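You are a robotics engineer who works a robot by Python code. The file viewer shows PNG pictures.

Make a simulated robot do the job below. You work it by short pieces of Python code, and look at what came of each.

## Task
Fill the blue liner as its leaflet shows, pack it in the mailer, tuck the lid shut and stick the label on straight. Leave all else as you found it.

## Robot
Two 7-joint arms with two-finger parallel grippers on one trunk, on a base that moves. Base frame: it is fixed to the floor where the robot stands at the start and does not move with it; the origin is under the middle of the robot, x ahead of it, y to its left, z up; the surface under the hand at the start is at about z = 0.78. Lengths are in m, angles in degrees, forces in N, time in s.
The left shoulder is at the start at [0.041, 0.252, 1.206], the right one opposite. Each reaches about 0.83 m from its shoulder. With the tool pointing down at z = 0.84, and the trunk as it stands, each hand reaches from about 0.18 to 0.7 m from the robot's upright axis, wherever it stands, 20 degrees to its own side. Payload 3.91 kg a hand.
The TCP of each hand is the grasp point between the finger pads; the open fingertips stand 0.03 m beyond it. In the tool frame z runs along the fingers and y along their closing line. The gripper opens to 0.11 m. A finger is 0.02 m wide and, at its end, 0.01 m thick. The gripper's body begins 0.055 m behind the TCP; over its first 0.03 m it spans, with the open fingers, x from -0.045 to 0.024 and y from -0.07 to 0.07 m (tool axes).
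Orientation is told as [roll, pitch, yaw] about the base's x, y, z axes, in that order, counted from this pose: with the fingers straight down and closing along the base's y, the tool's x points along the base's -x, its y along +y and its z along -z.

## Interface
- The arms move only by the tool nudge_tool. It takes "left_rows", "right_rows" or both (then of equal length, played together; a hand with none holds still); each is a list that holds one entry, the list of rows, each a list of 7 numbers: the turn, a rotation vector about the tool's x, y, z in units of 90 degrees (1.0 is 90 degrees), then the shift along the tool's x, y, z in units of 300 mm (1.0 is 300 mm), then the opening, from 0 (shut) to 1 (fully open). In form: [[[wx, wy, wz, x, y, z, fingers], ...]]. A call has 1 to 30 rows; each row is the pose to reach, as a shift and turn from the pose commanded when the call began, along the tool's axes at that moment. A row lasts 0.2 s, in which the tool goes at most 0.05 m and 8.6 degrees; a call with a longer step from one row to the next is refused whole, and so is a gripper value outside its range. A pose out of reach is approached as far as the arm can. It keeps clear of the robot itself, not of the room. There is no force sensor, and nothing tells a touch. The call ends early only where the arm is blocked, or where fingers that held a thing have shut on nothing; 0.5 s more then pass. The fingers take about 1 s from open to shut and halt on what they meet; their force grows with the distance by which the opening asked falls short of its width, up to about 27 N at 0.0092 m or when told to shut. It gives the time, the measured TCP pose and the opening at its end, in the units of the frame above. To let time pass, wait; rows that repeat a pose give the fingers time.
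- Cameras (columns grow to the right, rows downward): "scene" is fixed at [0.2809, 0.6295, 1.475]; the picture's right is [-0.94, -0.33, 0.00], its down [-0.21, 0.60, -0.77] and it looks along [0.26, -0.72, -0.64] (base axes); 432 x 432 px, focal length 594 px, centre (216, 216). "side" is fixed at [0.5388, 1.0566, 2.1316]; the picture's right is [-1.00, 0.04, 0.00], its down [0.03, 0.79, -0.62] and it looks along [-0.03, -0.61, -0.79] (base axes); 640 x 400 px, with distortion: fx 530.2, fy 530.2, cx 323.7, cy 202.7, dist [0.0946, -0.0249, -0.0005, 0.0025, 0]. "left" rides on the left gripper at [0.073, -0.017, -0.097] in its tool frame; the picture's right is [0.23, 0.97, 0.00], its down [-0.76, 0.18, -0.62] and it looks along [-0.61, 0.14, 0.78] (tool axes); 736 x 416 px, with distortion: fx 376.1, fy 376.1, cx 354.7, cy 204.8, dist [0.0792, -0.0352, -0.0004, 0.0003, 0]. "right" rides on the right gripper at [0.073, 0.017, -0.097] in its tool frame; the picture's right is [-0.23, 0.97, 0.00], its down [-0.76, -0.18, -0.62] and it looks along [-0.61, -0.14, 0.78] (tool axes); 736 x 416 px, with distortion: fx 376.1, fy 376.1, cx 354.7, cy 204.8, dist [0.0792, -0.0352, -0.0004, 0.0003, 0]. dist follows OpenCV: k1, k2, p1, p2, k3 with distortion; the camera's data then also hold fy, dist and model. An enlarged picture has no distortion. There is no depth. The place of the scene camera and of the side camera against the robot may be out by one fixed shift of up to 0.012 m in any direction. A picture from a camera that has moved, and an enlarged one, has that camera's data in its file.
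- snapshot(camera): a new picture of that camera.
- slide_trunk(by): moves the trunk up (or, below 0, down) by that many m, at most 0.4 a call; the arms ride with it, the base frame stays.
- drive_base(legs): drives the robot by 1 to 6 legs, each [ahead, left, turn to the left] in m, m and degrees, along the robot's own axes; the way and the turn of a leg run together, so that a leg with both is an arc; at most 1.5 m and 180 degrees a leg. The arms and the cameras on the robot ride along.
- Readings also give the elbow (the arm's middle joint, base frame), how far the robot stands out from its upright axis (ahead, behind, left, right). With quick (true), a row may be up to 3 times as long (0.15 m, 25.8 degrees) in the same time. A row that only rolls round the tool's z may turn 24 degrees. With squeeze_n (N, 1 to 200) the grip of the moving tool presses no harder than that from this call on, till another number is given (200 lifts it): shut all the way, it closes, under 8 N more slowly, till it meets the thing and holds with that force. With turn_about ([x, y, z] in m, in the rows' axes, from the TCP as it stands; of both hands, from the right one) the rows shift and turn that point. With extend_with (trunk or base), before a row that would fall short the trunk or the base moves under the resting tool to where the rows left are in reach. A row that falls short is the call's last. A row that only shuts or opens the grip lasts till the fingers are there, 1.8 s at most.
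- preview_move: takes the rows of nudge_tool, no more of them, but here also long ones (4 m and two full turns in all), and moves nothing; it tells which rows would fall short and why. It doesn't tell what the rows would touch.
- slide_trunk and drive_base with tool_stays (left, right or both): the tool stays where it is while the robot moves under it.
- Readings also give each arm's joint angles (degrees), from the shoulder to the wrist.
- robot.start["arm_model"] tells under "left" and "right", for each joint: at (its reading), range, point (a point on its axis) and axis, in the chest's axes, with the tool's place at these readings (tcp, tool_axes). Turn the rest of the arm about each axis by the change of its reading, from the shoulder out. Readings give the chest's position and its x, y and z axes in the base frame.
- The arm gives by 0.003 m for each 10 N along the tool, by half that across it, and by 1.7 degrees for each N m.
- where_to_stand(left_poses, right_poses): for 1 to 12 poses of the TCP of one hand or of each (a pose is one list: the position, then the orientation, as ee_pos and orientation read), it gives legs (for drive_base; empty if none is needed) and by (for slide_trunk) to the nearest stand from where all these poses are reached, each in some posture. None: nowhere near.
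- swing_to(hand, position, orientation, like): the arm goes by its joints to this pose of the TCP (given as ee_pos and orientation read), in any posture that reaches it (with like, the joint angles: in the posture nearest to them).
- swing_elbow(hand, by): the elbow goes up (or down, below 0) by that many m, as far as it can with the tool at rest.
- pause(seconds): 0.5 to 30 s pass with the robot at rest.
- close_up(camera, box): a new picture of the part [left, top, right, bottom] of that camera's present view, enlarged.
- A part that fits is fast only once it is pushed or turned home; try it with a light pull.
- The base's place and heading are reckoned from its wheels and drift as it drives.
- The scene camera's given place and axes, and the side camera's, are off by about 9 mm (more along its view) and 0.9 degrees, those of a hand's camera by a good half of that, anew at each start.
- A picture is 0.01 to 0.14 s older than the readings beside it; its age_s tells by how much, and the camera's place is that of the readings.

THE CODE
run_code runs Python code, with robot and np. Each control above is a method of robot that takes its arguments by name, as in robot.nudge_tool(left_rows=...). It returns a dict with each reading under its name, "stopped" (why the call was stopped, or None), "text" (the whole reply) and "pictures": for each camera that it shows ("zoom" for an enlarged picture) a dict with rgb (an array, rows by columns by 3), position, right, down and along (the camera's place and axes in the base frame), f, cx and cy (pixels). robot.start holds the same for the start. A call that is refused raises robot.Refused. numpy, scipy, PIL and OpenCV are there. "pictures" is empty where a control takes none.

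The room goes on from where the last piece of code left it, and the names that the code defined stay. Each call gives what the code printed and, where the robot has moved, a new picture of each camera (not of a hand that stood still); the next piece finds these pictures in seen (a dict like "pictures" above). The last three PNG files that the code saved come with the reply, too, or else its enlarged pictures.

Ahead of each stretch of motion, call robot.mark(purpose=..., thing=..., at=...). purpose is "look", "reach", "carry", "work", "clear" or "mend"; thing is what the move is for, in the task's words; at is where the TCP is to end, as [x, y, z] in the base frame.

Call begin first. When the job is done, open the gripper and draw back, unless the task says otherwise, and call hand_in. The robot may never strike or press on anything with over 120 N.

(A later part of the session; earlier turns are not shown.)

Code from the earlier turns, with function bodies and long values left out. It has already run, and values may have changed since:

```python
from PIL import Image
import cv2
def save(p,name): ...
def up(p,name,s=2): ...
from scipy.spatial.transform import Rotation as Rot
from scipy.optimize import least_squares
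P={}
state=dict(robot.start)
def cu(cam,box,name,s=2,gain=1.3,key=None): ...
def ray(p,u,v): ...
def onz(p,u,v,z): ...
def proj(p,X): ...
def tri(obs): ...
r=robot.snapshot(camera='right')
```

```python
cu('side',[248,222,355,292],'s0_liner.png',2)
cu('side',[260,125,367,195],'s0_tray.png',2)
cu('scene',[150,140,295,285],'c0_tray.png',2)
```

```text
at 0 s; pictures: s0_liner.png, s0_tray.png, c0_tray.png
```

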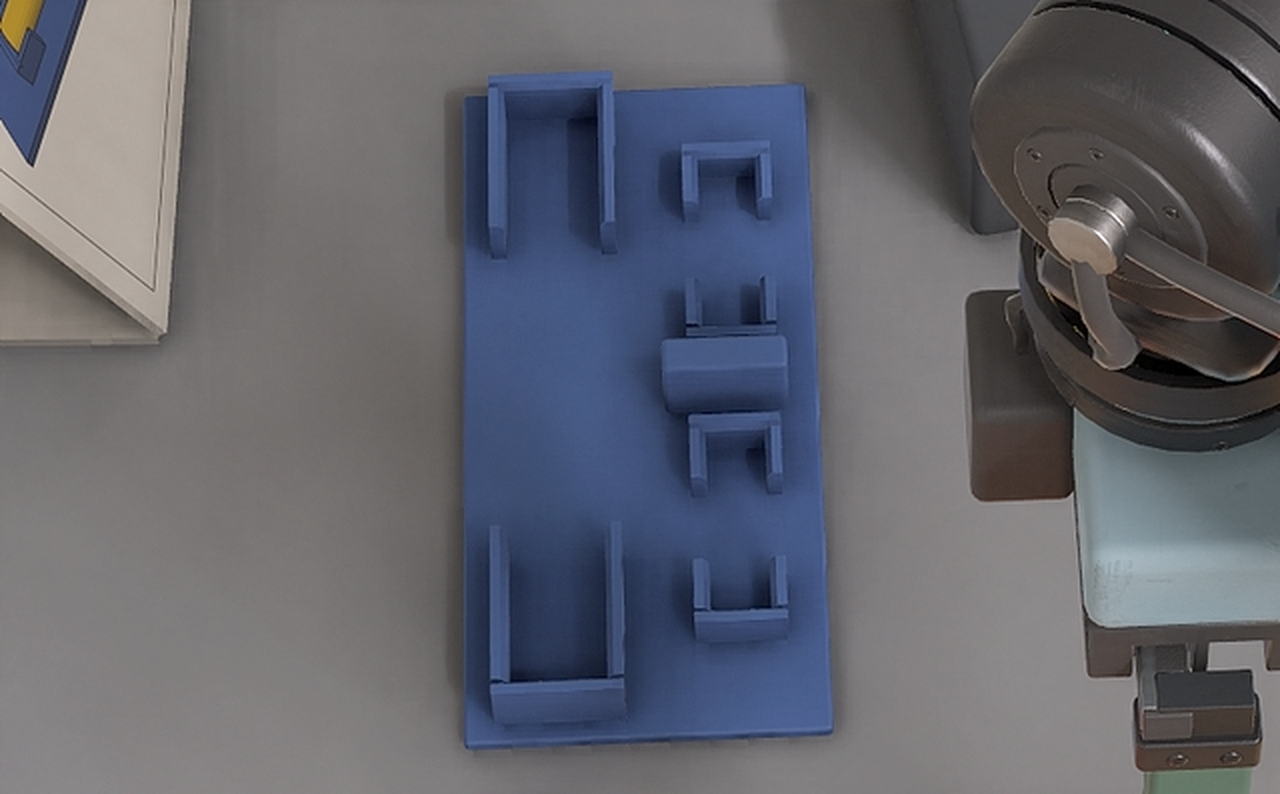

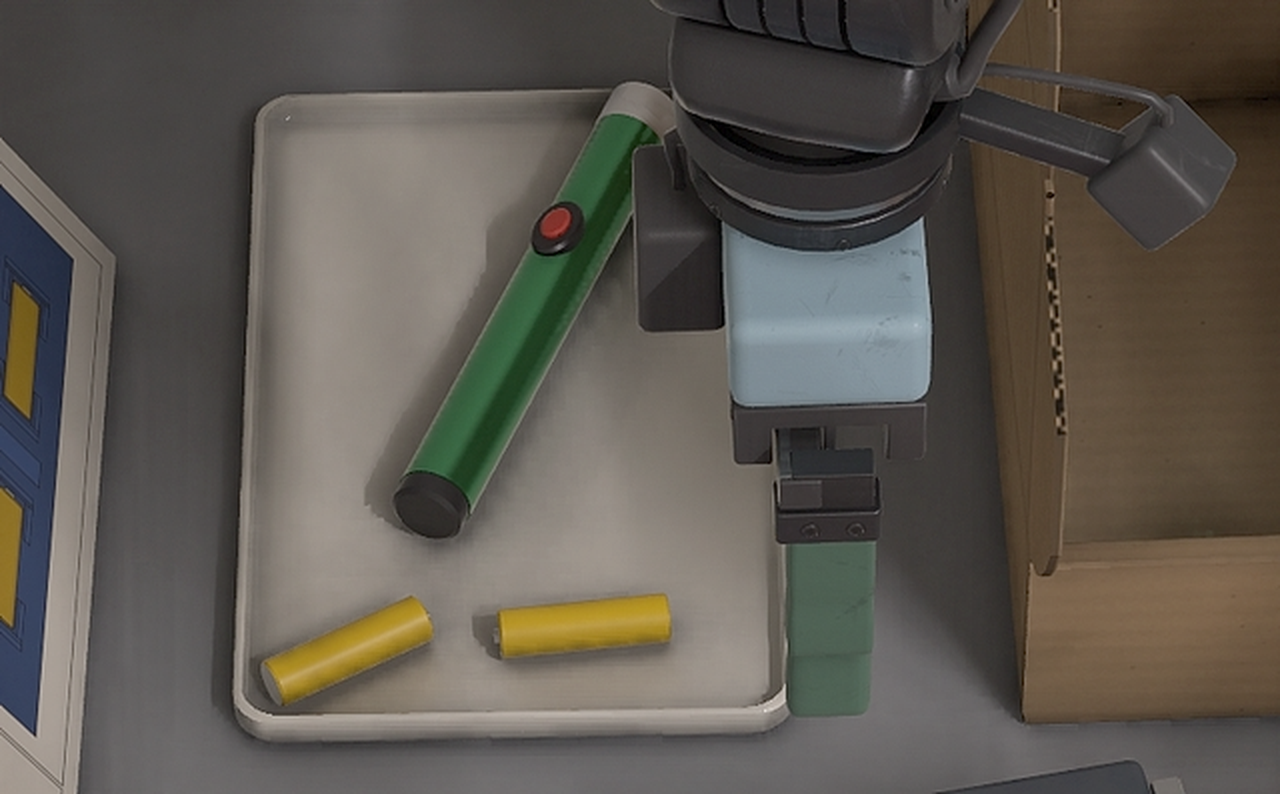

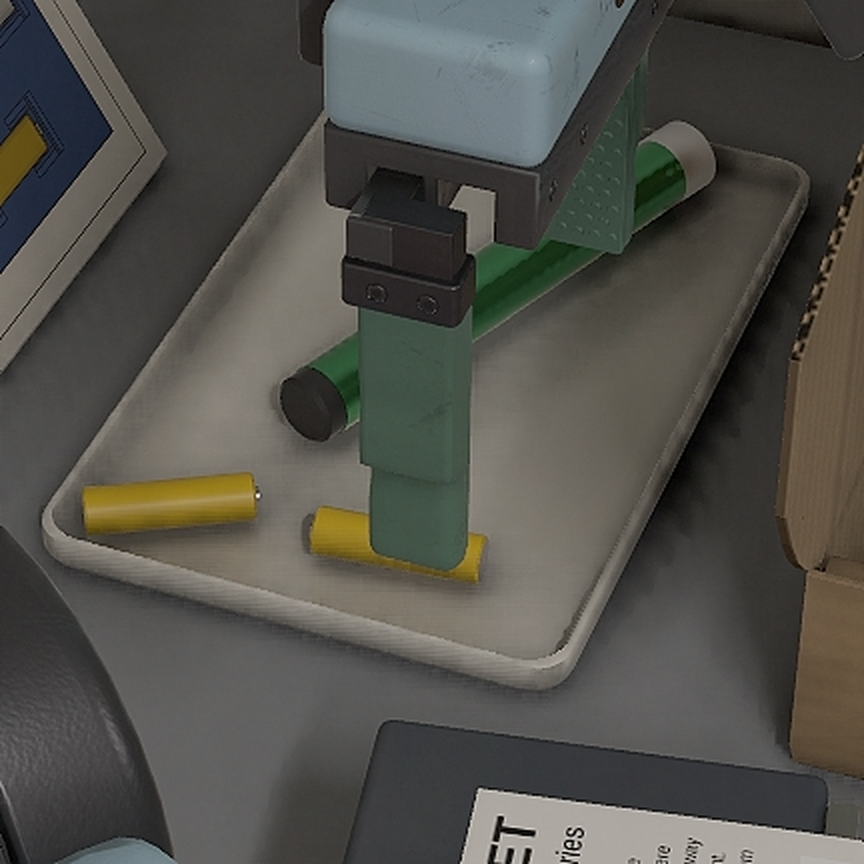

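```python
OBS={
'lin_NR':[('r0_liner',338,321),('s0_liner',804,86)],
'lin_NL':[('l0_liner',1222,322),('s0_liner',832,730)],
'lin_FL':[('l0_liner',1193,742),('s0_liner',466,744)],
'lin_FR':[('r0_liner',353,786),('s0_liner',465,97)],
'p1_a':[('r0_liner',530,371),('l0_liner',72,183),('s0_liner',768,142)],
'p1_b':[('r0_liner',527,505),('l0_liner',118,320),('s0_liner',682,143)],
'p1_c':[('r0_liner',942,277),('l0_liner',497,266)],
'p1_d':[('r0_liner',650,345),('l0_liner',204,209)],
'p1_e':[('r0_liner',815,307),('l0_liner',373,243)],
'h_NR':[('r0_liner',1040,272),('l0_liner',509,292),('s0_liner',785,337)],
'h_NL':[('r0_liner',1103,260),('l0_liner',574,305),('s0_liner',787,366)],
'tp_a':[('r0_liner',698,581),('l0_liner',313,464)],
'btn':[('r0_tray',371,537),('s0_tray',555,221)],
'tail':[('r0_tray',888,547),('s0_tray',429,510),('c0_tray',307,407)],
'A_nub':[('r0_tray',1027,514),('s0_tray',429,616),('c0_tray',258,494)],
'B_flat':[('r0_tray',918,249),('s0_tray',670,617),('c0_tray',483,559)],
}
for k,v in OBS.items():
    print(k,*tri([(P[a],b,c) for a,b,c in v]))
    if len(v)==3 and 'l0' in v[1][0]: print('   hands',*tri([(P[a],b,c) for a,b,c in v[:2]]))
```

```text
lin_NR [0.524  0.1176 0.794 ] [0.0001 0.0001]
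lin_NL [0.5207 0.3232 0.7997] [0.0053 0.0053]
lin_FL [0.6128 0.3218 0.7959] [0.0055 0.0055]
lin_FR [0.6146 0.1181 0.793 ] [0.0016 0.0016]
p1_a [0.5358 0.1453 0.7985] [0.0008 0.0058 0.0057]
   hands [0.5389 0.1474 0.7922] [0.0006 0.0006]
p1_b [0.5586 0.1456 0.7993] [0.0004 0.006  0.0059]
   hands [0.5621 0.1477 0.7929] [0.0005 0.0005]
p1_c [0.5392 0.2092 0.7903] [0.0005 0.0005]
p1_d [0.5393 0.1659 0.7913] [0.0006 0.0006]
p1_e [0.5394 0.1906 0.7908] [0.0005 0.0005]
h_NR [0.5333 0.2137 0.8082] [0.0011 0.0064 0.0059]
   hands [0.5369 0.2169 0.8013] [0.0002 0.0002]
h_NL [0.5334 0.2226 0.8079] [0.0015 0.0068 0.0062]
   hands [0.5375 0.2261 0.8004] [0.0003 0.0003]
tp_a [0.5812 0.1751 0.7964] [0.0003 0.0003]
btn [ 0.5473 -0.2077  0.827 ] [0.0045 0.0045]
tail [ 0.5776 -0.1032  0.8249] [0.0066 0.0083 0.0112]
A_nub [ 0.5791 -0.0705  0.8185] [0.0043 0.0077 0.01  ]
B_flat [ 0.5106 -0.0645  0.8215] [0.0034 0.0073 0.01  ]
at 0 s; pictures: none, as the robot has not moved
```

```python
cu('side',[295,108,430,195],'s0_box.png',2)
cu('scene',[255,140,410,295],'c0_box.png',2)
cu('scene',[255,70,375,190],'c0_lid.png',2)
```

```text
at 0 s; pictures: s0_box.png, c0_box.png, c0_lid.png
```

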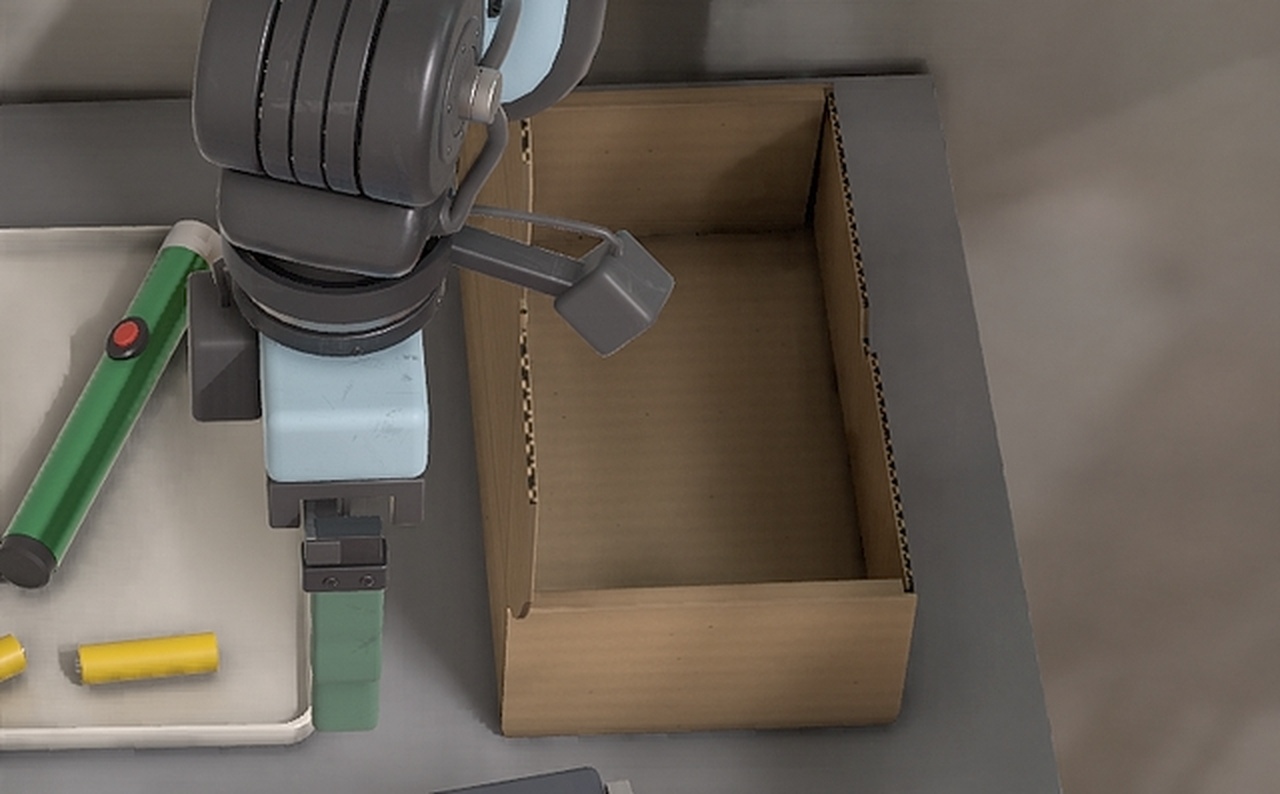

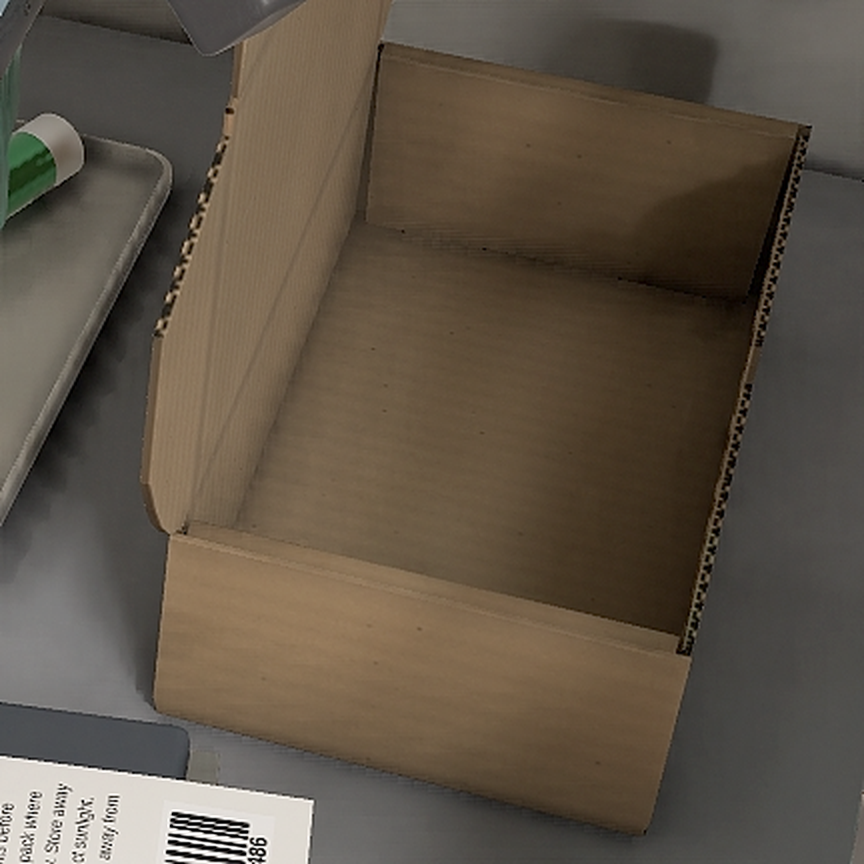

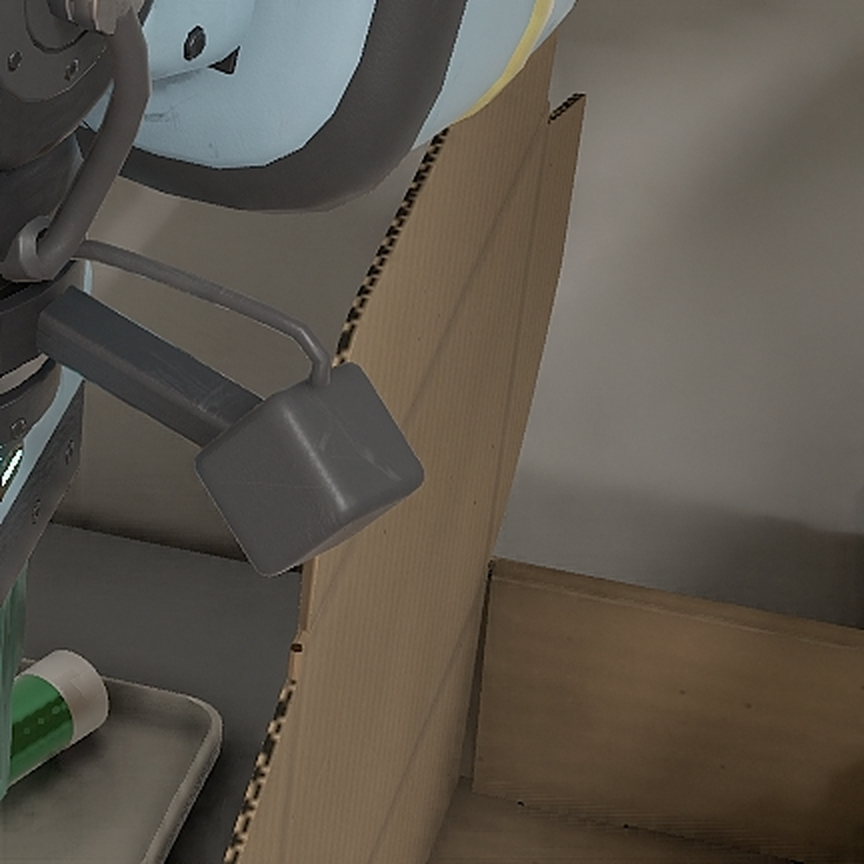

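```python
cu('side',[300,178,407,245],'s0_lab.png',2)
cu('scene',[200,240,320,360],'c0_lab.png',2)
cu('right',[180,0,550,210],'r0_lab.png',2)
```

```text
at 0 s; pictures: s0_lab.png, c0_lab.png, r0_lab.png
```

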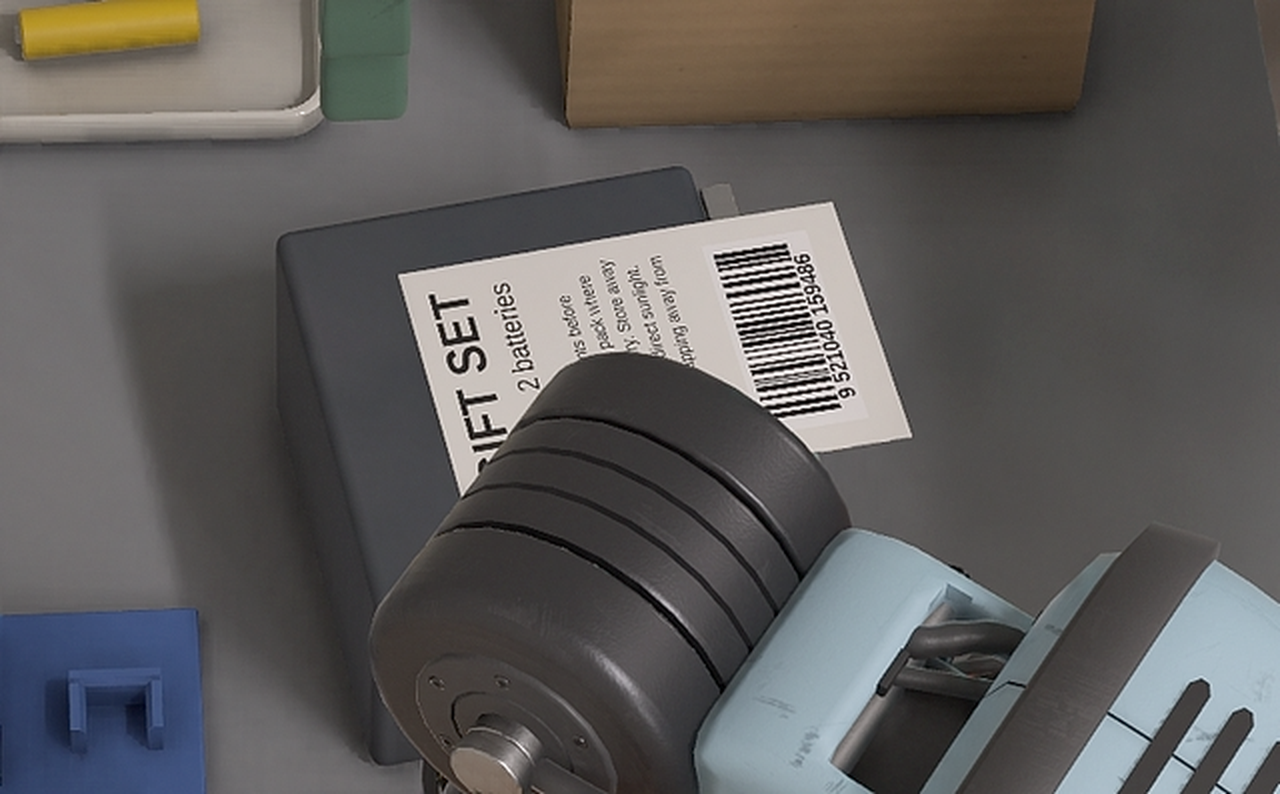

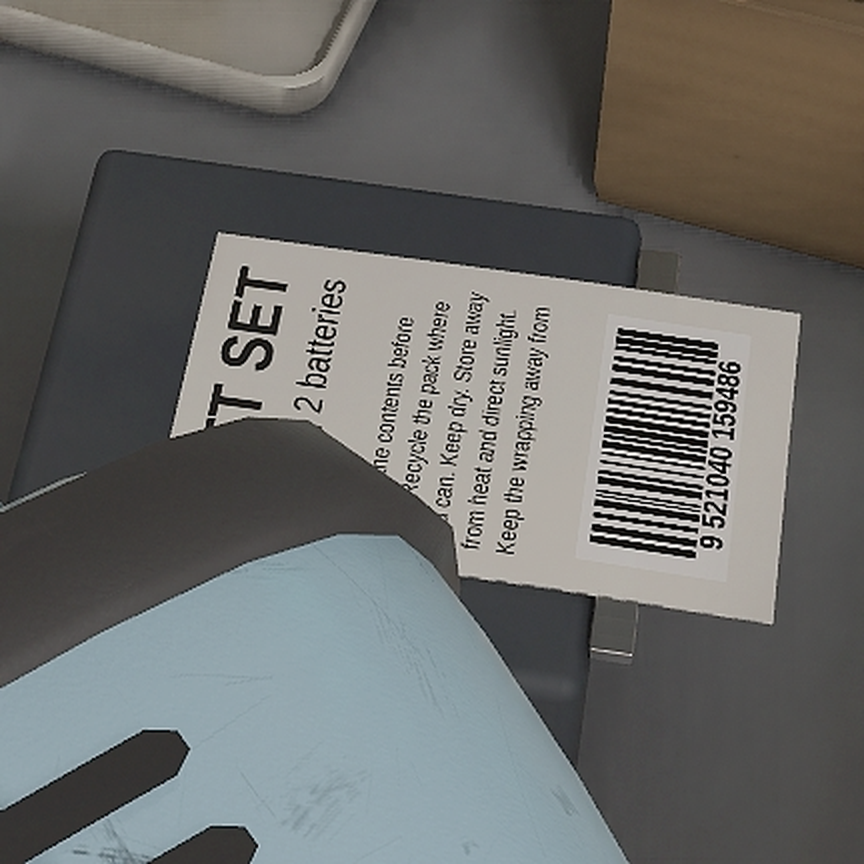

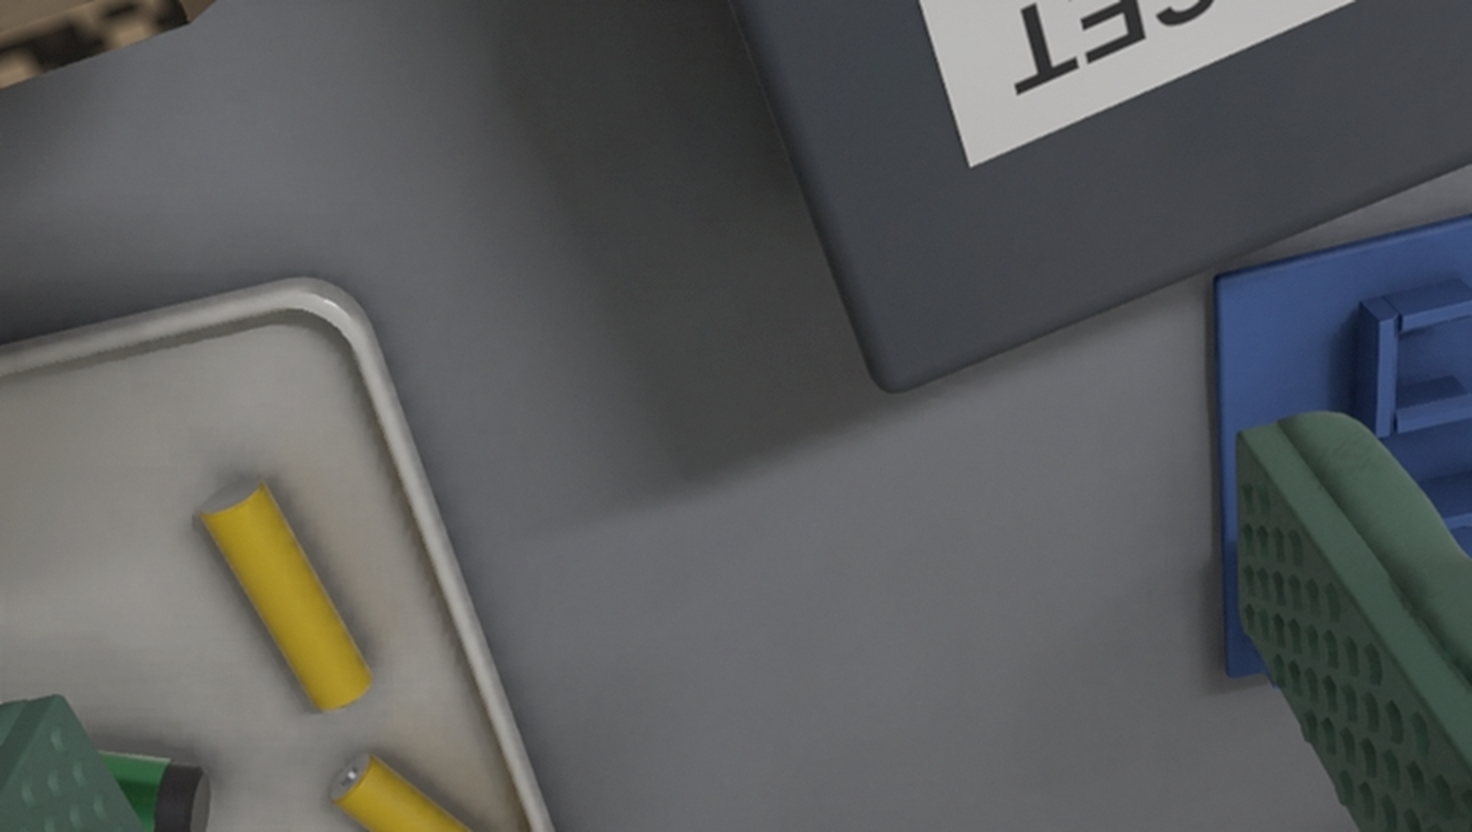

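```python
R0=np.diag([-1.,1,-1])
def Rori(o): return Rot.from_euler('xyz',o,degrees=True).as_matrix()@R0
def oriR(R): return Rot.from_matrix(R@R0).as_euler('xyz',degrees=True)
for k in P: P[k]['stop']=0
OBS.update({
'box_BL_b':[('s0_box',504,736),('c0_box',156,710)],
'box_FL_b':[('s0_box',897,722),('c0_box',644,834)],
'box_FL_t':[('s0_box',916,594),('c0_box',691,656)],
'box_FR_t':[('s0_box',832,85),('c0_box',811,126)],
'box_FR_in':[('s0_box',805,227),('c0_box',747,301)],
'box_BL_t':[('s0_box',508,608),('c0_box',171,534)],
'wingL_top':[('s0_box',533,503),('c0_box',160,335),('r0_lab',180,0)][:2],
'wingL_root':[('s0_box',524,311),('c0_box',229,111)],
'lab_FR':[('s0_lab',398,274),('c0_lab',218,232),('r0_lab',970,167)],
'lab_NR':[('s0_lab',833,202),('c0_lab',801,314)],
'lab_NL':[('s0_lab',913,436),('c0_lab',774,624)],
'lab_T':[('s0_lab',428,294),('c0_lab',241,266),('r0_lab',1016,96)],
'scr1':[('s0_tray',810,530),('c0_tray',376,293)],
'scr2':[('s0_tray',855,529),('c0_tray',427,304)],
})
# points fixed in the tool frame: (picture, u, v, hand, tool xyz, sigma m)
FING=[('r0_tray',757,435,'right',(0.01,-0.055,0.03)),('r0_tray',842,570,'right',(-0.01,-0.055,0.03)),
('r0_liner',361,497,'right',(0.01,0.055,0.03)),('r0_liner',366,730,'right',(-0.01,0.055,0.03)),
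('l0_liner',988,248,'left',(0.01,-0.055,0.03)),('l0_liner',991,487,'left',(-0.01,-0.055,0.03)),
('s0_tray',828,715,'right',(0,0.064,0.029)),('c0_tray',417,563,'right',(0,0.064,0.029))]
for n,u,v,h,x in FING:
    X=np.array(robot.start[h+'_ee_pos'])+Rori(robot.start[h+'_orientation'])@x
    print(n,(u,v),proj(P[n],X)[0], P[n]['f']*2)
cu('left',[440,130,640,250],'l0_f2.png',2)
cu('side',[300,255,407,322],'s0_lf.png',2)
```

```text
r0_tray (757, 435) [826.5249 367.4199] 1434.2
r0_tray (842, 570) [907.7712 516.445 ] 1434.2
r0_liner (361, 497) [427.541  429.9759] 1776.8
r0_liner (366, 730) [425.6664 659.151 ] 1776.8
l0_liner (988, 248) [971.7039 244.9978] 1764.8
l0_liner (991, 487) [978.4423 476.7232] 1764.8
s0_tray (828, 715) [822.923  775.6217] 6024.8
c0_tray (417, 563) [340.8622 649.1887] 3536.2
at 0 s; pictures: l0_f2.png, s0_lf.png
```

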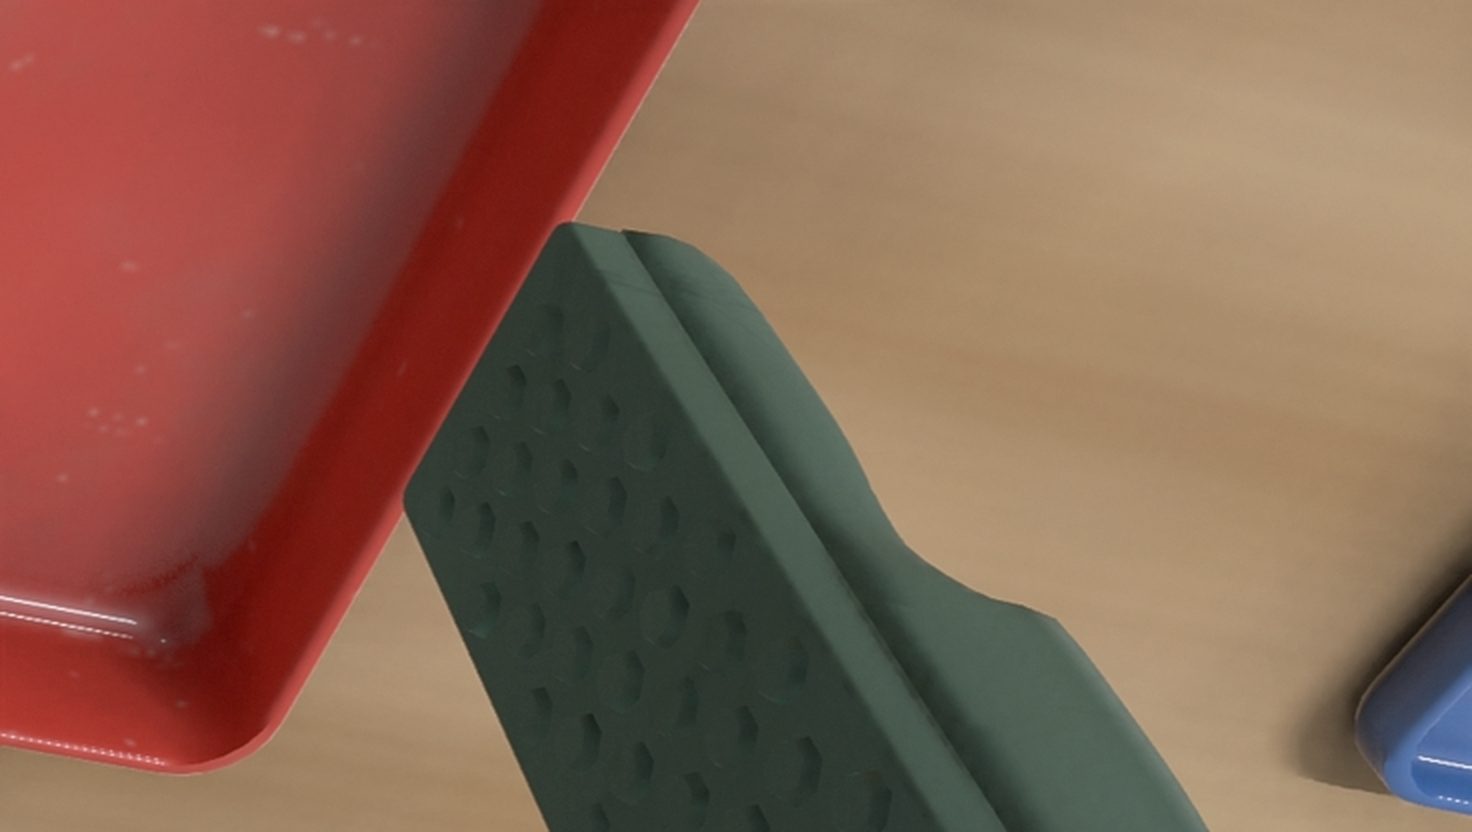

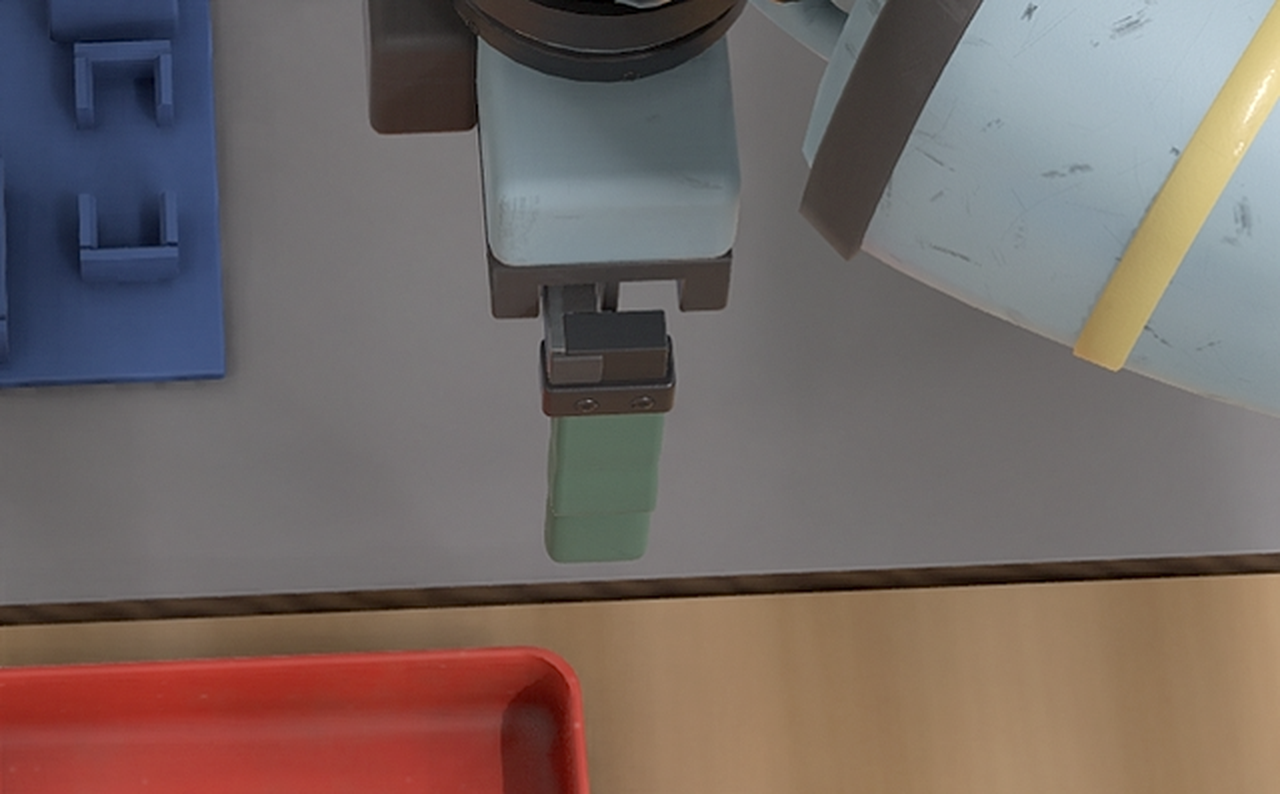

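```python
for k in P: P[k].setdefault('stop',0)
FING+=[('l0_f2',566,219,'left',(0.01,0.055,0.03)),('l0_f2',400,498,'left',(-0.01,0.055,0.03)),('s0_lf',597,561,'left',(0,0.064,0.029))]
def orth(M):
    u,s,vt=np.linalg.svd(M); return u@vt
def camR(p): return orth(np.stack([p['right'],p['down'],p['along']],1))
MOUNT={}
for h,sy in (('left',-1),('right',1)):
    p=robot.start['pictures'][h]
    MOUNT[h]=(np.array([0.073,0.017*sy,-0.097]),Rori(robot.start[h+'_orientation']).T@camR(p))
STOP={}   # (stop,hand)->(pos,R)
def addstop(i,h,st,pic):
    p1=np.array(st[h+'_ee_pos']);R1=Rori(st[h+'_orientation'])
    R2=camR(pic)@MOUNT[h][1].T; p2=pic['position']-R2@MOUNT[h][0]
    STOP[(i,h)]=((p1+p2)/2,orth(R1+R2))
    return p1,p2
for h in('left','right'): print(addstop(0,h,robot.start,robot.start['pictures'][h]))
CAMS=['left','right','scene','side']
CAL={c:np.zeros(6) for c in CAMS}
DST={}
PTS={}
rv=lambda w:Rot.from_rotvec(w).as_matrix()
def toolpose(key,DST=None):
    DST=globals()['DST'] if DST is None else DST
    p,R=STOP[key]; d=DST.get(key,np.zeros(6))
    return p+d[:3],rv(d[3:])@R
def campose(p,CAL=None,DST=None):
    CAL=globals()['CAL'] if CAL is None else CAL
    c=p['cam']; d=CAL[c]
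    if c in MOUNT:
        t,R=toolpose((p['stop'],c),DST)
        return t+R@(MOUNT[c][0]+d[:3]),R@MOUNT[c][1]@rv(d[3:])
    return p['position']+d[:3],camR(p)@rv(d[3:])
def C(name):
    p=dict(P[name]) if isinstance(name,str) else dict(name)
    o,R=campose(p); p['position']=o;p['right'],p['down'],p['along']=R.T
    return p
SAMEZ=[['lin_NR','lin_NL','lin_FL','lin_FR'],['box_BL_b','box_FL_b'],['box_FL_t','box_FR_t','box_BL_t'],['lab_FR','lab_NR','lab_NL','lab_T'],['A_nub','B_flat'],['p1_a','p1_b','p1_c']]
EXTRA=[lambda X:(X['lin_NR'][2]-X['box_BL_b'][2]-0.003)/0.0015]
def BA(verbose=True):
    names=list(OBS); stops=list(STOP)
    x0=np.concatenate([np.concatenate([CAL[c] for c in CAMS]),np.concatenate([DST.get(s,np.zeros(6)) for s in stops]),
        np.concatenate([tri([(C(a),b,c) for a,b,c in OBS[n]])[0] for n in names])])
    used=set(a for n in names for a,_,_ in OBS[n])|set(f[0] for f in FING)
    def nrm(a,u,v):
        p=P[a];s=p.get('s',1);x=(u/s-p['cx'])/p['f'];y=(v/s-p['cy'])/p['f']
        if 'dist' in p: x,y=cv2.undistortPoints(np.array([[[x,y]]],float),np.eye(3),np.array(p['dist']))[0,0]
        return np.array([x,y]),p['f']*s
    NO={n:[(a,)+nrm(a,u,v) for a,u,v in OBS[n]] for n in names}
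    NF=[(a,)+nrm(a,u,v)+(h,np.array(x)) for a,u,v,h,x in FING]
    def unpack(x):
        cal={c:x[6*i:6*i+6] for i,c in enumerate(CAMS)};k=24
        dst={s:x[k+6*i:k+6*i+6] for i,s in enumerate(stops)};k+=6*len(stops)
        X={n:x[k+3*i:k+3*i+3] for i,n in enumerate(names)}
        return cal,dst,X
    def res(x,rep=False):
        cal,dst,X=unpack(x);r=[]
        cp={a:campose(P[a],cal,dst) for a in used}
        for n in names:
            e_=[]
            for a,q,f in NO[n]:
                o,R=cp[a];c=R.T@(X[n]-o);e=(c[:2]/c[2]-q)*f;r.extend(e/2.5);e_.append(np.linalg.norm(e))
            if rep: print(n,X[n],np.round(e_,1))
        for a,q,f,h,xx in NF:
            t,Rt=toolpose((P[a]['stop'],h),dst);o,R=cp[a];c=R.T@(t+Rt@xx-o);e=(c[:2]-q*c[2])
            r.extend(e/(0.0004 if P[a]['cam'] in MOUNT else 0.001))
            if rep: print('f',a,np.round(e*1000,1),end='; ')
        for c in CAMS:
            sp,sr=(0.003,0.35) if c in MOUNT else (0.009,0.6)
            r.extend(cal[c][:3]/sp);r.extend(cal[c][3:]/np.radians(sr))
        for s in stops: r.extend(dst[s][:3]/SIG.get(s,(0.001,))[0]);r.extend(dst[s][3:]/np.radians(SIG.get(s,(0,0.12))[1]))
        for g in SAMEZ:
            z=np.array([X[n][2] for n in g]);r.extend((z-z.mean())/0.0006)
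        for f in EXTRA: r.append(f(X))
        return np.array(r)
    s=least_squares(res,x0,loss='soft_l1',x_scale=0.001,f_scale=2,max_nfev=40)
    cal,dst,X=unpack(s.x);CAL.update(cal);DST.update(dst);PTS.update(X)
    if verbose: res(s.x,True)
    print('\ncost',s.cost)
    for c in CAMS: print(c,CAL[c][:3]*1000,np.degrees(CAL[c][3:]))
    if verbose:
        for k in stops: print(k,DST[k][:3]*1000,np.degrees(DST[k][3:]))
SIG={}
BA()
```

```text
(array([0.4521, 0.3899, 0.9716]), array([0.4523, 0.3933, 0.9707]))
(array([0.4824, 0.0321, 0.9709]), array([0.4818, 0.0315, 0.9716]))
lin_NR [0.5266 0.1271 0.7811] [0.2 0.5]
lin_NL [0.5255 0.3232 0.781 ] [0.4 0.5]
lin_FL [0.6173 0.3232 0.781 ] [0.4 0.6]
lin_FR [0.6179 0.1275 0.7811] [0.9 1.4]
p1_a [0.5366 0.1529 0.793 ] [0.6 0.7 1.2]
p1_b [0.5593 0.153  0.7934] [1.3 1.  1.3]
p1_c [0.5364 0.2132 0.7925] [0.8 1.2]
p1_d [0.5368 0.1709 0.7926] [0.3 0.3]
p1_e [0.5367 0.1951 0.7924] [0. 0.]
h_NR [0.5341 0.2207 0.803 ] [0.7 0.8 0.3]
h_NL [0.5345 0.2296 0.8025] [0.8 1.4 3.1]
tp_a [0.5776 0.1798 0.7974] [0.3 0.3]
btn [ 0.5497 -0.2054  0.8092] [0.1 0.1]
tail [ 0.5883 -0.1018  0.7976] [2.5 2.5 1.4]
A_nub [ 0.5898 -0.0677  0.7919] [2.3 2.4 0.5]
B_flat [ 0.52   -0.0642  0.7919] [1.  1.1 0.4]
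box_BL_b [ 0.4193 -0.0314  0.7787] [0.9 0.8]
box_FL_b [ 0.2789 -0.0321  0.7789] [1.8 1.4]
box_FL_t [ 0.2787 -0.032   0.8493] [1.  0.8]
box_FR_t [ 0.28   -0.2844  0.8493] [1.3 1. ]
box_FR_in [ 0.286  -0.2761  0.7823] [0.1 0.1]
box_BL_t [ 0.4202 -0.0307  0.8493] [1.  0.8]
wingL_top [0.4187 0.0158 0.9567] [0.9 0.7]
wingL_root [ 0.4188 -0.0418  0.9849] [0.1 0.1]
lab_FR [0.4726 0.0769 0.8556] [0.4 0.4 0.2]
lab_NR [0.3595 0.0581 0.8555] [0.4 0.3]
lab_NL [0.3464 0.1333 0.8555] [0.8 0.6]
lab_T [0.4654 0.0837 0.8555] [0.9 0.9 0.2]
scr1 [0.4883 0.1021 1.0214] [0.2 0.2]
scr2 [0.4774 0.102  1.0214] [0.5 0.4]
f r0_tray [-0.1 -0.7]; f r0_tray [0.3 0.6]; f r0_liner [-0.1  0.1]; f r0_liner [-0.1 -0.3]; f l0_liner [ 0.1 -0.1]; f l0_liner [0.3 0.4]; f s0_tray [ 0.7 -0.2]; f c0_tray [-0.7 -0.2]; f l0_f2 [-0.1 -0.4]; f l0_f2 [-0.1  0.3]; f s0_lf [-0.1 -1.1]; 
cost 24.510540924497064
left [-4.4137 -0.0491  8.9893] [ 0.0467 -0.1023 -0.0968]
right [2.2655 5.2442 5.4641] [0.0061 0.2068 0.4057]
scene [ 6.5044 -0.0889 -2.3955] [-1.3306 -0.7523 -0.4729]
side [-1.1481 -5.4329 -5.3282] [-0.5912 -0.108   0.0023]
(0, 'left') [-0.4097 -0.0124 -0.4521] [-0.0122  0.0144 -0.0166]
(0, 'right') [0.345  0.0778 0.5534] [ 0.0347 -0.0236 -0.0455]
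at 0 s; pictures: none, as the robot has not moved
```

```python
P['s0']=dict(robot.start['pictures']['side'],cam='side',stop=0)
P['c0']=dict(robot.start['pictures']['scene'],cam='scene',stop=0)
s=C('s0')
for uv,z in [((560,226),0),((635,226),0),((440,335),0.2),((468,333),0.2),((468,333),0.05),((428,303),0.778),((397,116),0.778),((448,398),0.778),((266,148),0.778),((260,251),0.778),((183,270),0.778)]:
    print(uv,onz(s,*uv,z))
print(tri([(s,211,89),(C('c0'),93,25)]))
cu('side',[380,150,640,400],'s0_base.png',2,1.8)
print(robot.where_to_stand(left_poses=[[0.565,-0.165,0.815,0,0,-110],[0.595,0.235,0.815,0,0,-90],[0.61,-0.057,0.815,0,0,25]])['text'])
print(robot.where_to_stand(right_poses=[[0.565,-0.165,0.815,0,0,70],[0.595,0.235,0.815,0,0,90]])['text'])
```

```text
(560, 226) [-0.6477 -0.3843  0.    ]
(635, 226) [-0.9892 -0.3716  0.    ]
(440, 335) [0.0656 0.2322 0.2   ]
(468, 333) [-0.0413  0.2273  0.2   ]
(468, 333) [-0.0864  0.1632  0.05  ]
(428, 303) [0.2234 0.3843 0.778 ]
(397, 116) [ 0.2166 -0.3629  0.778 ]
(448, 398) [0.2174 0.6397 0.778 ]
(266, 148) [ 0.6889 -0.2245  0.778 ]
(260, 251) [0.696  0.1959 0.778 ]
(183, 270) [0.9165 0.2509 0.778 ]
(array([ 0.8316, -0.2222,  1.0457]), array([0.0001, 0.0001]))
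legs: [[0.0, 0.0, -30.0]]
by: -0.1
legs: [[0.075, 0.075, 0.0], [0.0, 0.0, 30.0]]
by: -0.1
at 0 s; pictures: scene, side, s0_base.png
```

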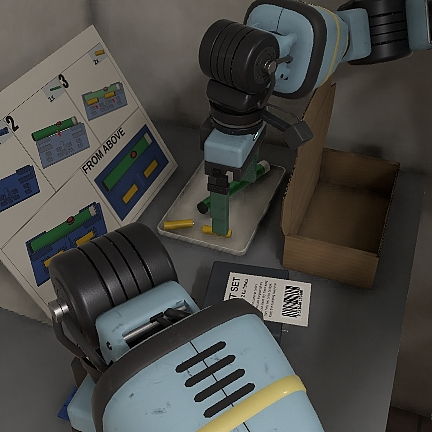

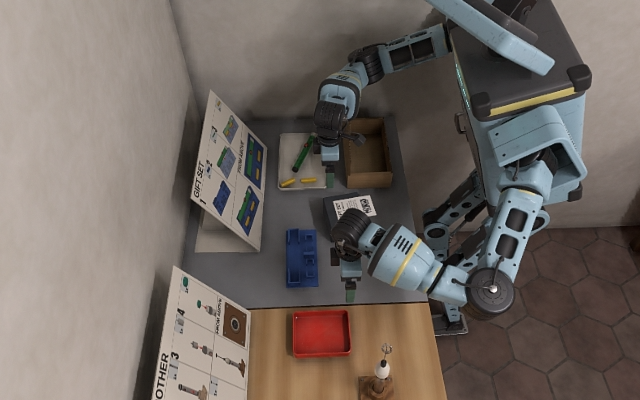

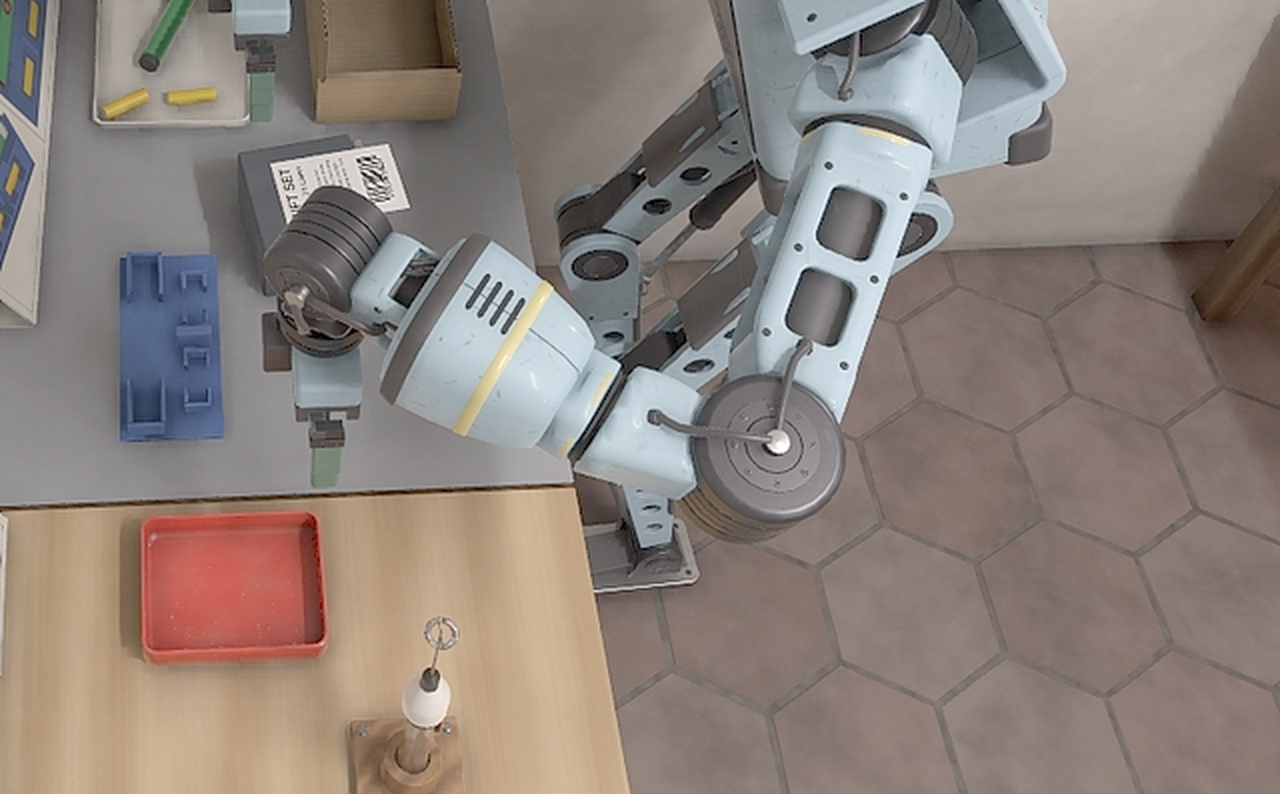

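```python
def onx(p,u,v,x):
    o,d=ray(p,u,v); return o+d*(x-o[0])/d[0]
c=C('c0_lid')
for uv in [(345,350),(440,135),(581,96),(553,118),(549,100),(555,45),(305,565),(297,647),(290,683),(566,250),(500,535)]:
    print(uv,onx(c,*uv,0.4187))
c=C('c0_box')
for uv in [(160,335),(226,135),(229,111),(146,484),(156,522),(168,533),(185,528),(215,300),(200,440),(300,230)]:
    print(uv,onx(c,*uv,0.4187))
r=robot.preview_move(right_rows=[[[0,0,0,0,0,-0.15,1],[0,0,0,0,0,-0.3,1]]])
print(r)
```

```text
(345, 350) [ 0.4187 -0.058   1.0425]
(440, 135) [ 0.4187 -0.1327  1.0486]
(581, 96) [ 0.4187 -0.3259  0.9582]
(553, 118) [ 0.4187 -0.284   0.9739]
(549, 100) [ 0.4187 -0.2736  0.984 ]
(555, 45) [ 0.4187 -0.271   0.9994]
(305, 565) [ 0.4187 -0.0415  1.0045]
(297, 647) [ 0.4187 -0.0422  0.9847]
(290, 683) [ 0.4187 -0.0391  0.9783]
(566, 250) [ 0.4187 -0.3394  0.9077]
(500, 535) [ 0.4187 -0.2943  0.8492]
(160, 335) [0.4187 0.0155 0.9566]
(226, 135) [ 0.4187 -0.0405  0.9784]
(229, 111) [ 0.4187 -0.0411  0.9854]
(146, 484) [0.4187 0.0154 0.9074]
(156, 522) [ 0.4187 -0.0016  0.8794]
(168, 533) [ 0.4187 -0.0187  0.8604]
(185, 528) [ 0.4187 -0.0416  0.8422]
(215, 300) [ 0.4187 -0.0494  0.9182]
(200, 440) [ 0.4187 -0.0496  0.8684]
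(300, 230) [ 0.4187 -0.172   0.8522]
{'stopped': None, 'text': 'every row is in reach', 'every row is in reach': '', 'pictures': {}}
at 0 s; pictures: scene, side
```

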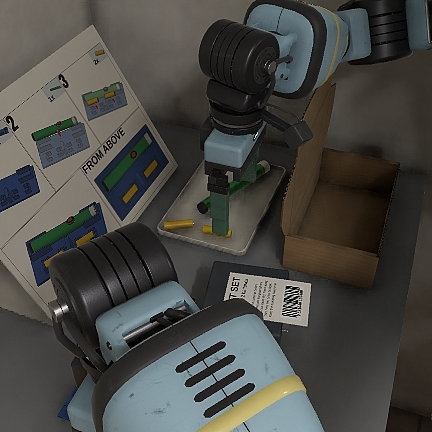

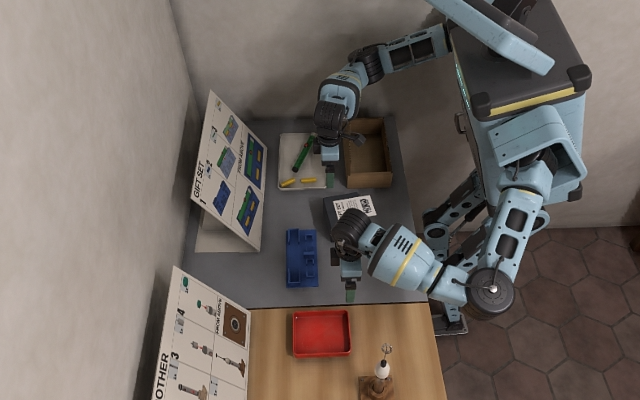

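```python
AM=robot.start['arm_model']
def chest(st): return np.array(st['chest position']),orth(np.array(st['chest axes']).T)
CH0=chest(robot.start)
def chest_at(x,y,hd,ch=CH0):
    Rz=rv([0,0,np.radians(hd)]); return np.array([x,y,0])+Rz@ch[0],Rz@ch[1]
AMn={h:dict(at=np.array(m['at']),pt=np.array(m['point']),ax=np.array(m['axis'])/np.linalg.norm(m['axis'],axis=1)[:,None],tcp=np.array(m['tcp']),R=orth(np.array(m['tool_axes']).T),rng=np.array(m['range'])) for h,m in AM.items()}
def rod(a,t):
    K=np.array([[0,-a[2],a[1]],[a[2],0,-a[0]],[-a[1],a[0],0]]);return np.eye(3)+np.sin(t)*K+(1-np.cos(t))*K@K
def fk(h,q,ch):
    m=AMn[h];t,R=ch[0].copy(),ch[1].copy();pts=[];axs=[]
    for i in range(7):
        pts.append(t+R@m['pt'][i]);axs.append(R@m['ax'][i])
        Ri=rod(m['ax'][i],np.radians(q[i]-m['at'][i]))
        t=t+R@(m['pt'][i]-Ri@m['pt'][i]);R=R@Ri
    return t+R@m['tcp'],R@m['R'],np.array(pts),np.array(axs)
def jac(h,q,ch):
    p,R,pts,axs=fk(h,q,ch)
    return p,R,pts,np.vstack([np.cross(axs,p-pts).T,axs.T*0.25])
def ik(h,p,R,q0,ch,n=60):
    q=np.array(q0,float);rg=AMn[h]['rng']
    for i in range(n):
        pp,RR,pts,J=jac(h,q,ch)
        e=np.r_[p-pp,0.25*Rot.from_matrix(R@RR.T).as_rotvec()]
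        if np.linalg.norm(e)<1e-4: break
        if np.linalg.norm(e)>0.05: e*=0.05/np.linalg.norm(e)
        w=np.ones(7)
        for _ in range(3):
            Jw=J*w
            dq=np.degrees(Jw.T@np.linalg.solve(Jw@Jw.T+1e-4*np.eye(6),e))
            bad=((q+dq<rg[:,0]+1)|(q+dq>rg[:,1]-1))&(w>0)
            if not bad.any():break
            w[bad]=0
        q=np.clip(q+dq,rg[:,0]+1,rg[:,1]-1)
    return q,np.linalg.norm(e)
def spheres(h,q,ch):
    p,R,pts,axs=fk(h,q,ch);S=[]
    sh,el,f0,wr=pts[1],pts[3],pts[4],pts[5]
    for a in (0,0.3,0.6): S.append((sh+(el-sh)*a,0.05))
    S.append((el,0.062));S.append((f0,0.05))
    for a,r in((0.25,0.06),(0.45,0.066),(0.75,0.045),(1,0.058)): S.append((f0+(wr-f0)*a,r))
    return S
def toolspheres(h,p,R,w):
    sy=1 if h=='right' else -1
    L=[((0,0,-0.13),0.05),((0.078,0.018*sy,-0.103),0.025),((-0.025,0,-0.09),0.028)]
    for s in(-1,1):
        L+=[((0,s*0.04,-0.08),0.033),((0,s*(w/2+0.005),0.022),0.01),((0,s*(w/2+0.007),0),0.011),((0,s*(w/2+0.008),-0.025),0.012),((0,s*(w/2+0.008),-0.048),0.014)]
    return [(p+R@np.array(a),r) for a,r in L]
def overlay(name,S,out,sc=2):
    p=C(name);im=cv2.resize(p['rgb'],None,fx=sc,fy=sc,interpolation=cv2.INTER_CUBIC).copy()
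    for X,r in S:
        u=proj(p,X)[0]*sc/p.get('s',1);d=(X-p['position'])@p['along']
        cv2.circle(im,(int(u[0]),int(u[1])),int(r/d*p['f']*sc),(255,0,0),1)
    Image.fromarray(im).save(out)
S=[]
for h in('left','right'):
    q=robot.start[h+'_joint angles'];p,R,pts,_=fk(h,q,CH0);print(h,p,oriR(R));print(pts)
    S+=spheres(h,q,CH0)+toolspheres(h,p,R,0.11)
overlay('s0',S,'a.png');overlay('c0',S,'b.png')
```

```text
left [0.4527 0.3914 0.9705] [0.0447 0.0859 0.0243]
[[0.0416 0.1818 1.2064]
 [0.0416 0.2518 1.2064]
 [0.0765 0.3417 1.1805]
 [0.1859 0.5413 1.1224]
 [0.2833 0.5091 1.1299]
 [0.453  0.3913 1.1604]
 [0.4529 0.3914 1.1054]]
right [0.4825 0.0316 0.972 ] [ 0.0485 -0.0927 -0.0413]
[[ 0.0416 -0.1822  1.2064]
 [ 0.0416 -0.2522  1.2064]
 [ 0.1348 -0.2581  1.1713]
 [ 0.3577 -0.2438  1.0985]
 [ 0.4157 -0.1599  1.1108]
 [ 0.4821  0.0314  1.162 ]
 [ 0.4823  0.0315  1.107 ]]
at 0 s; pictures: a.png, b.png
```

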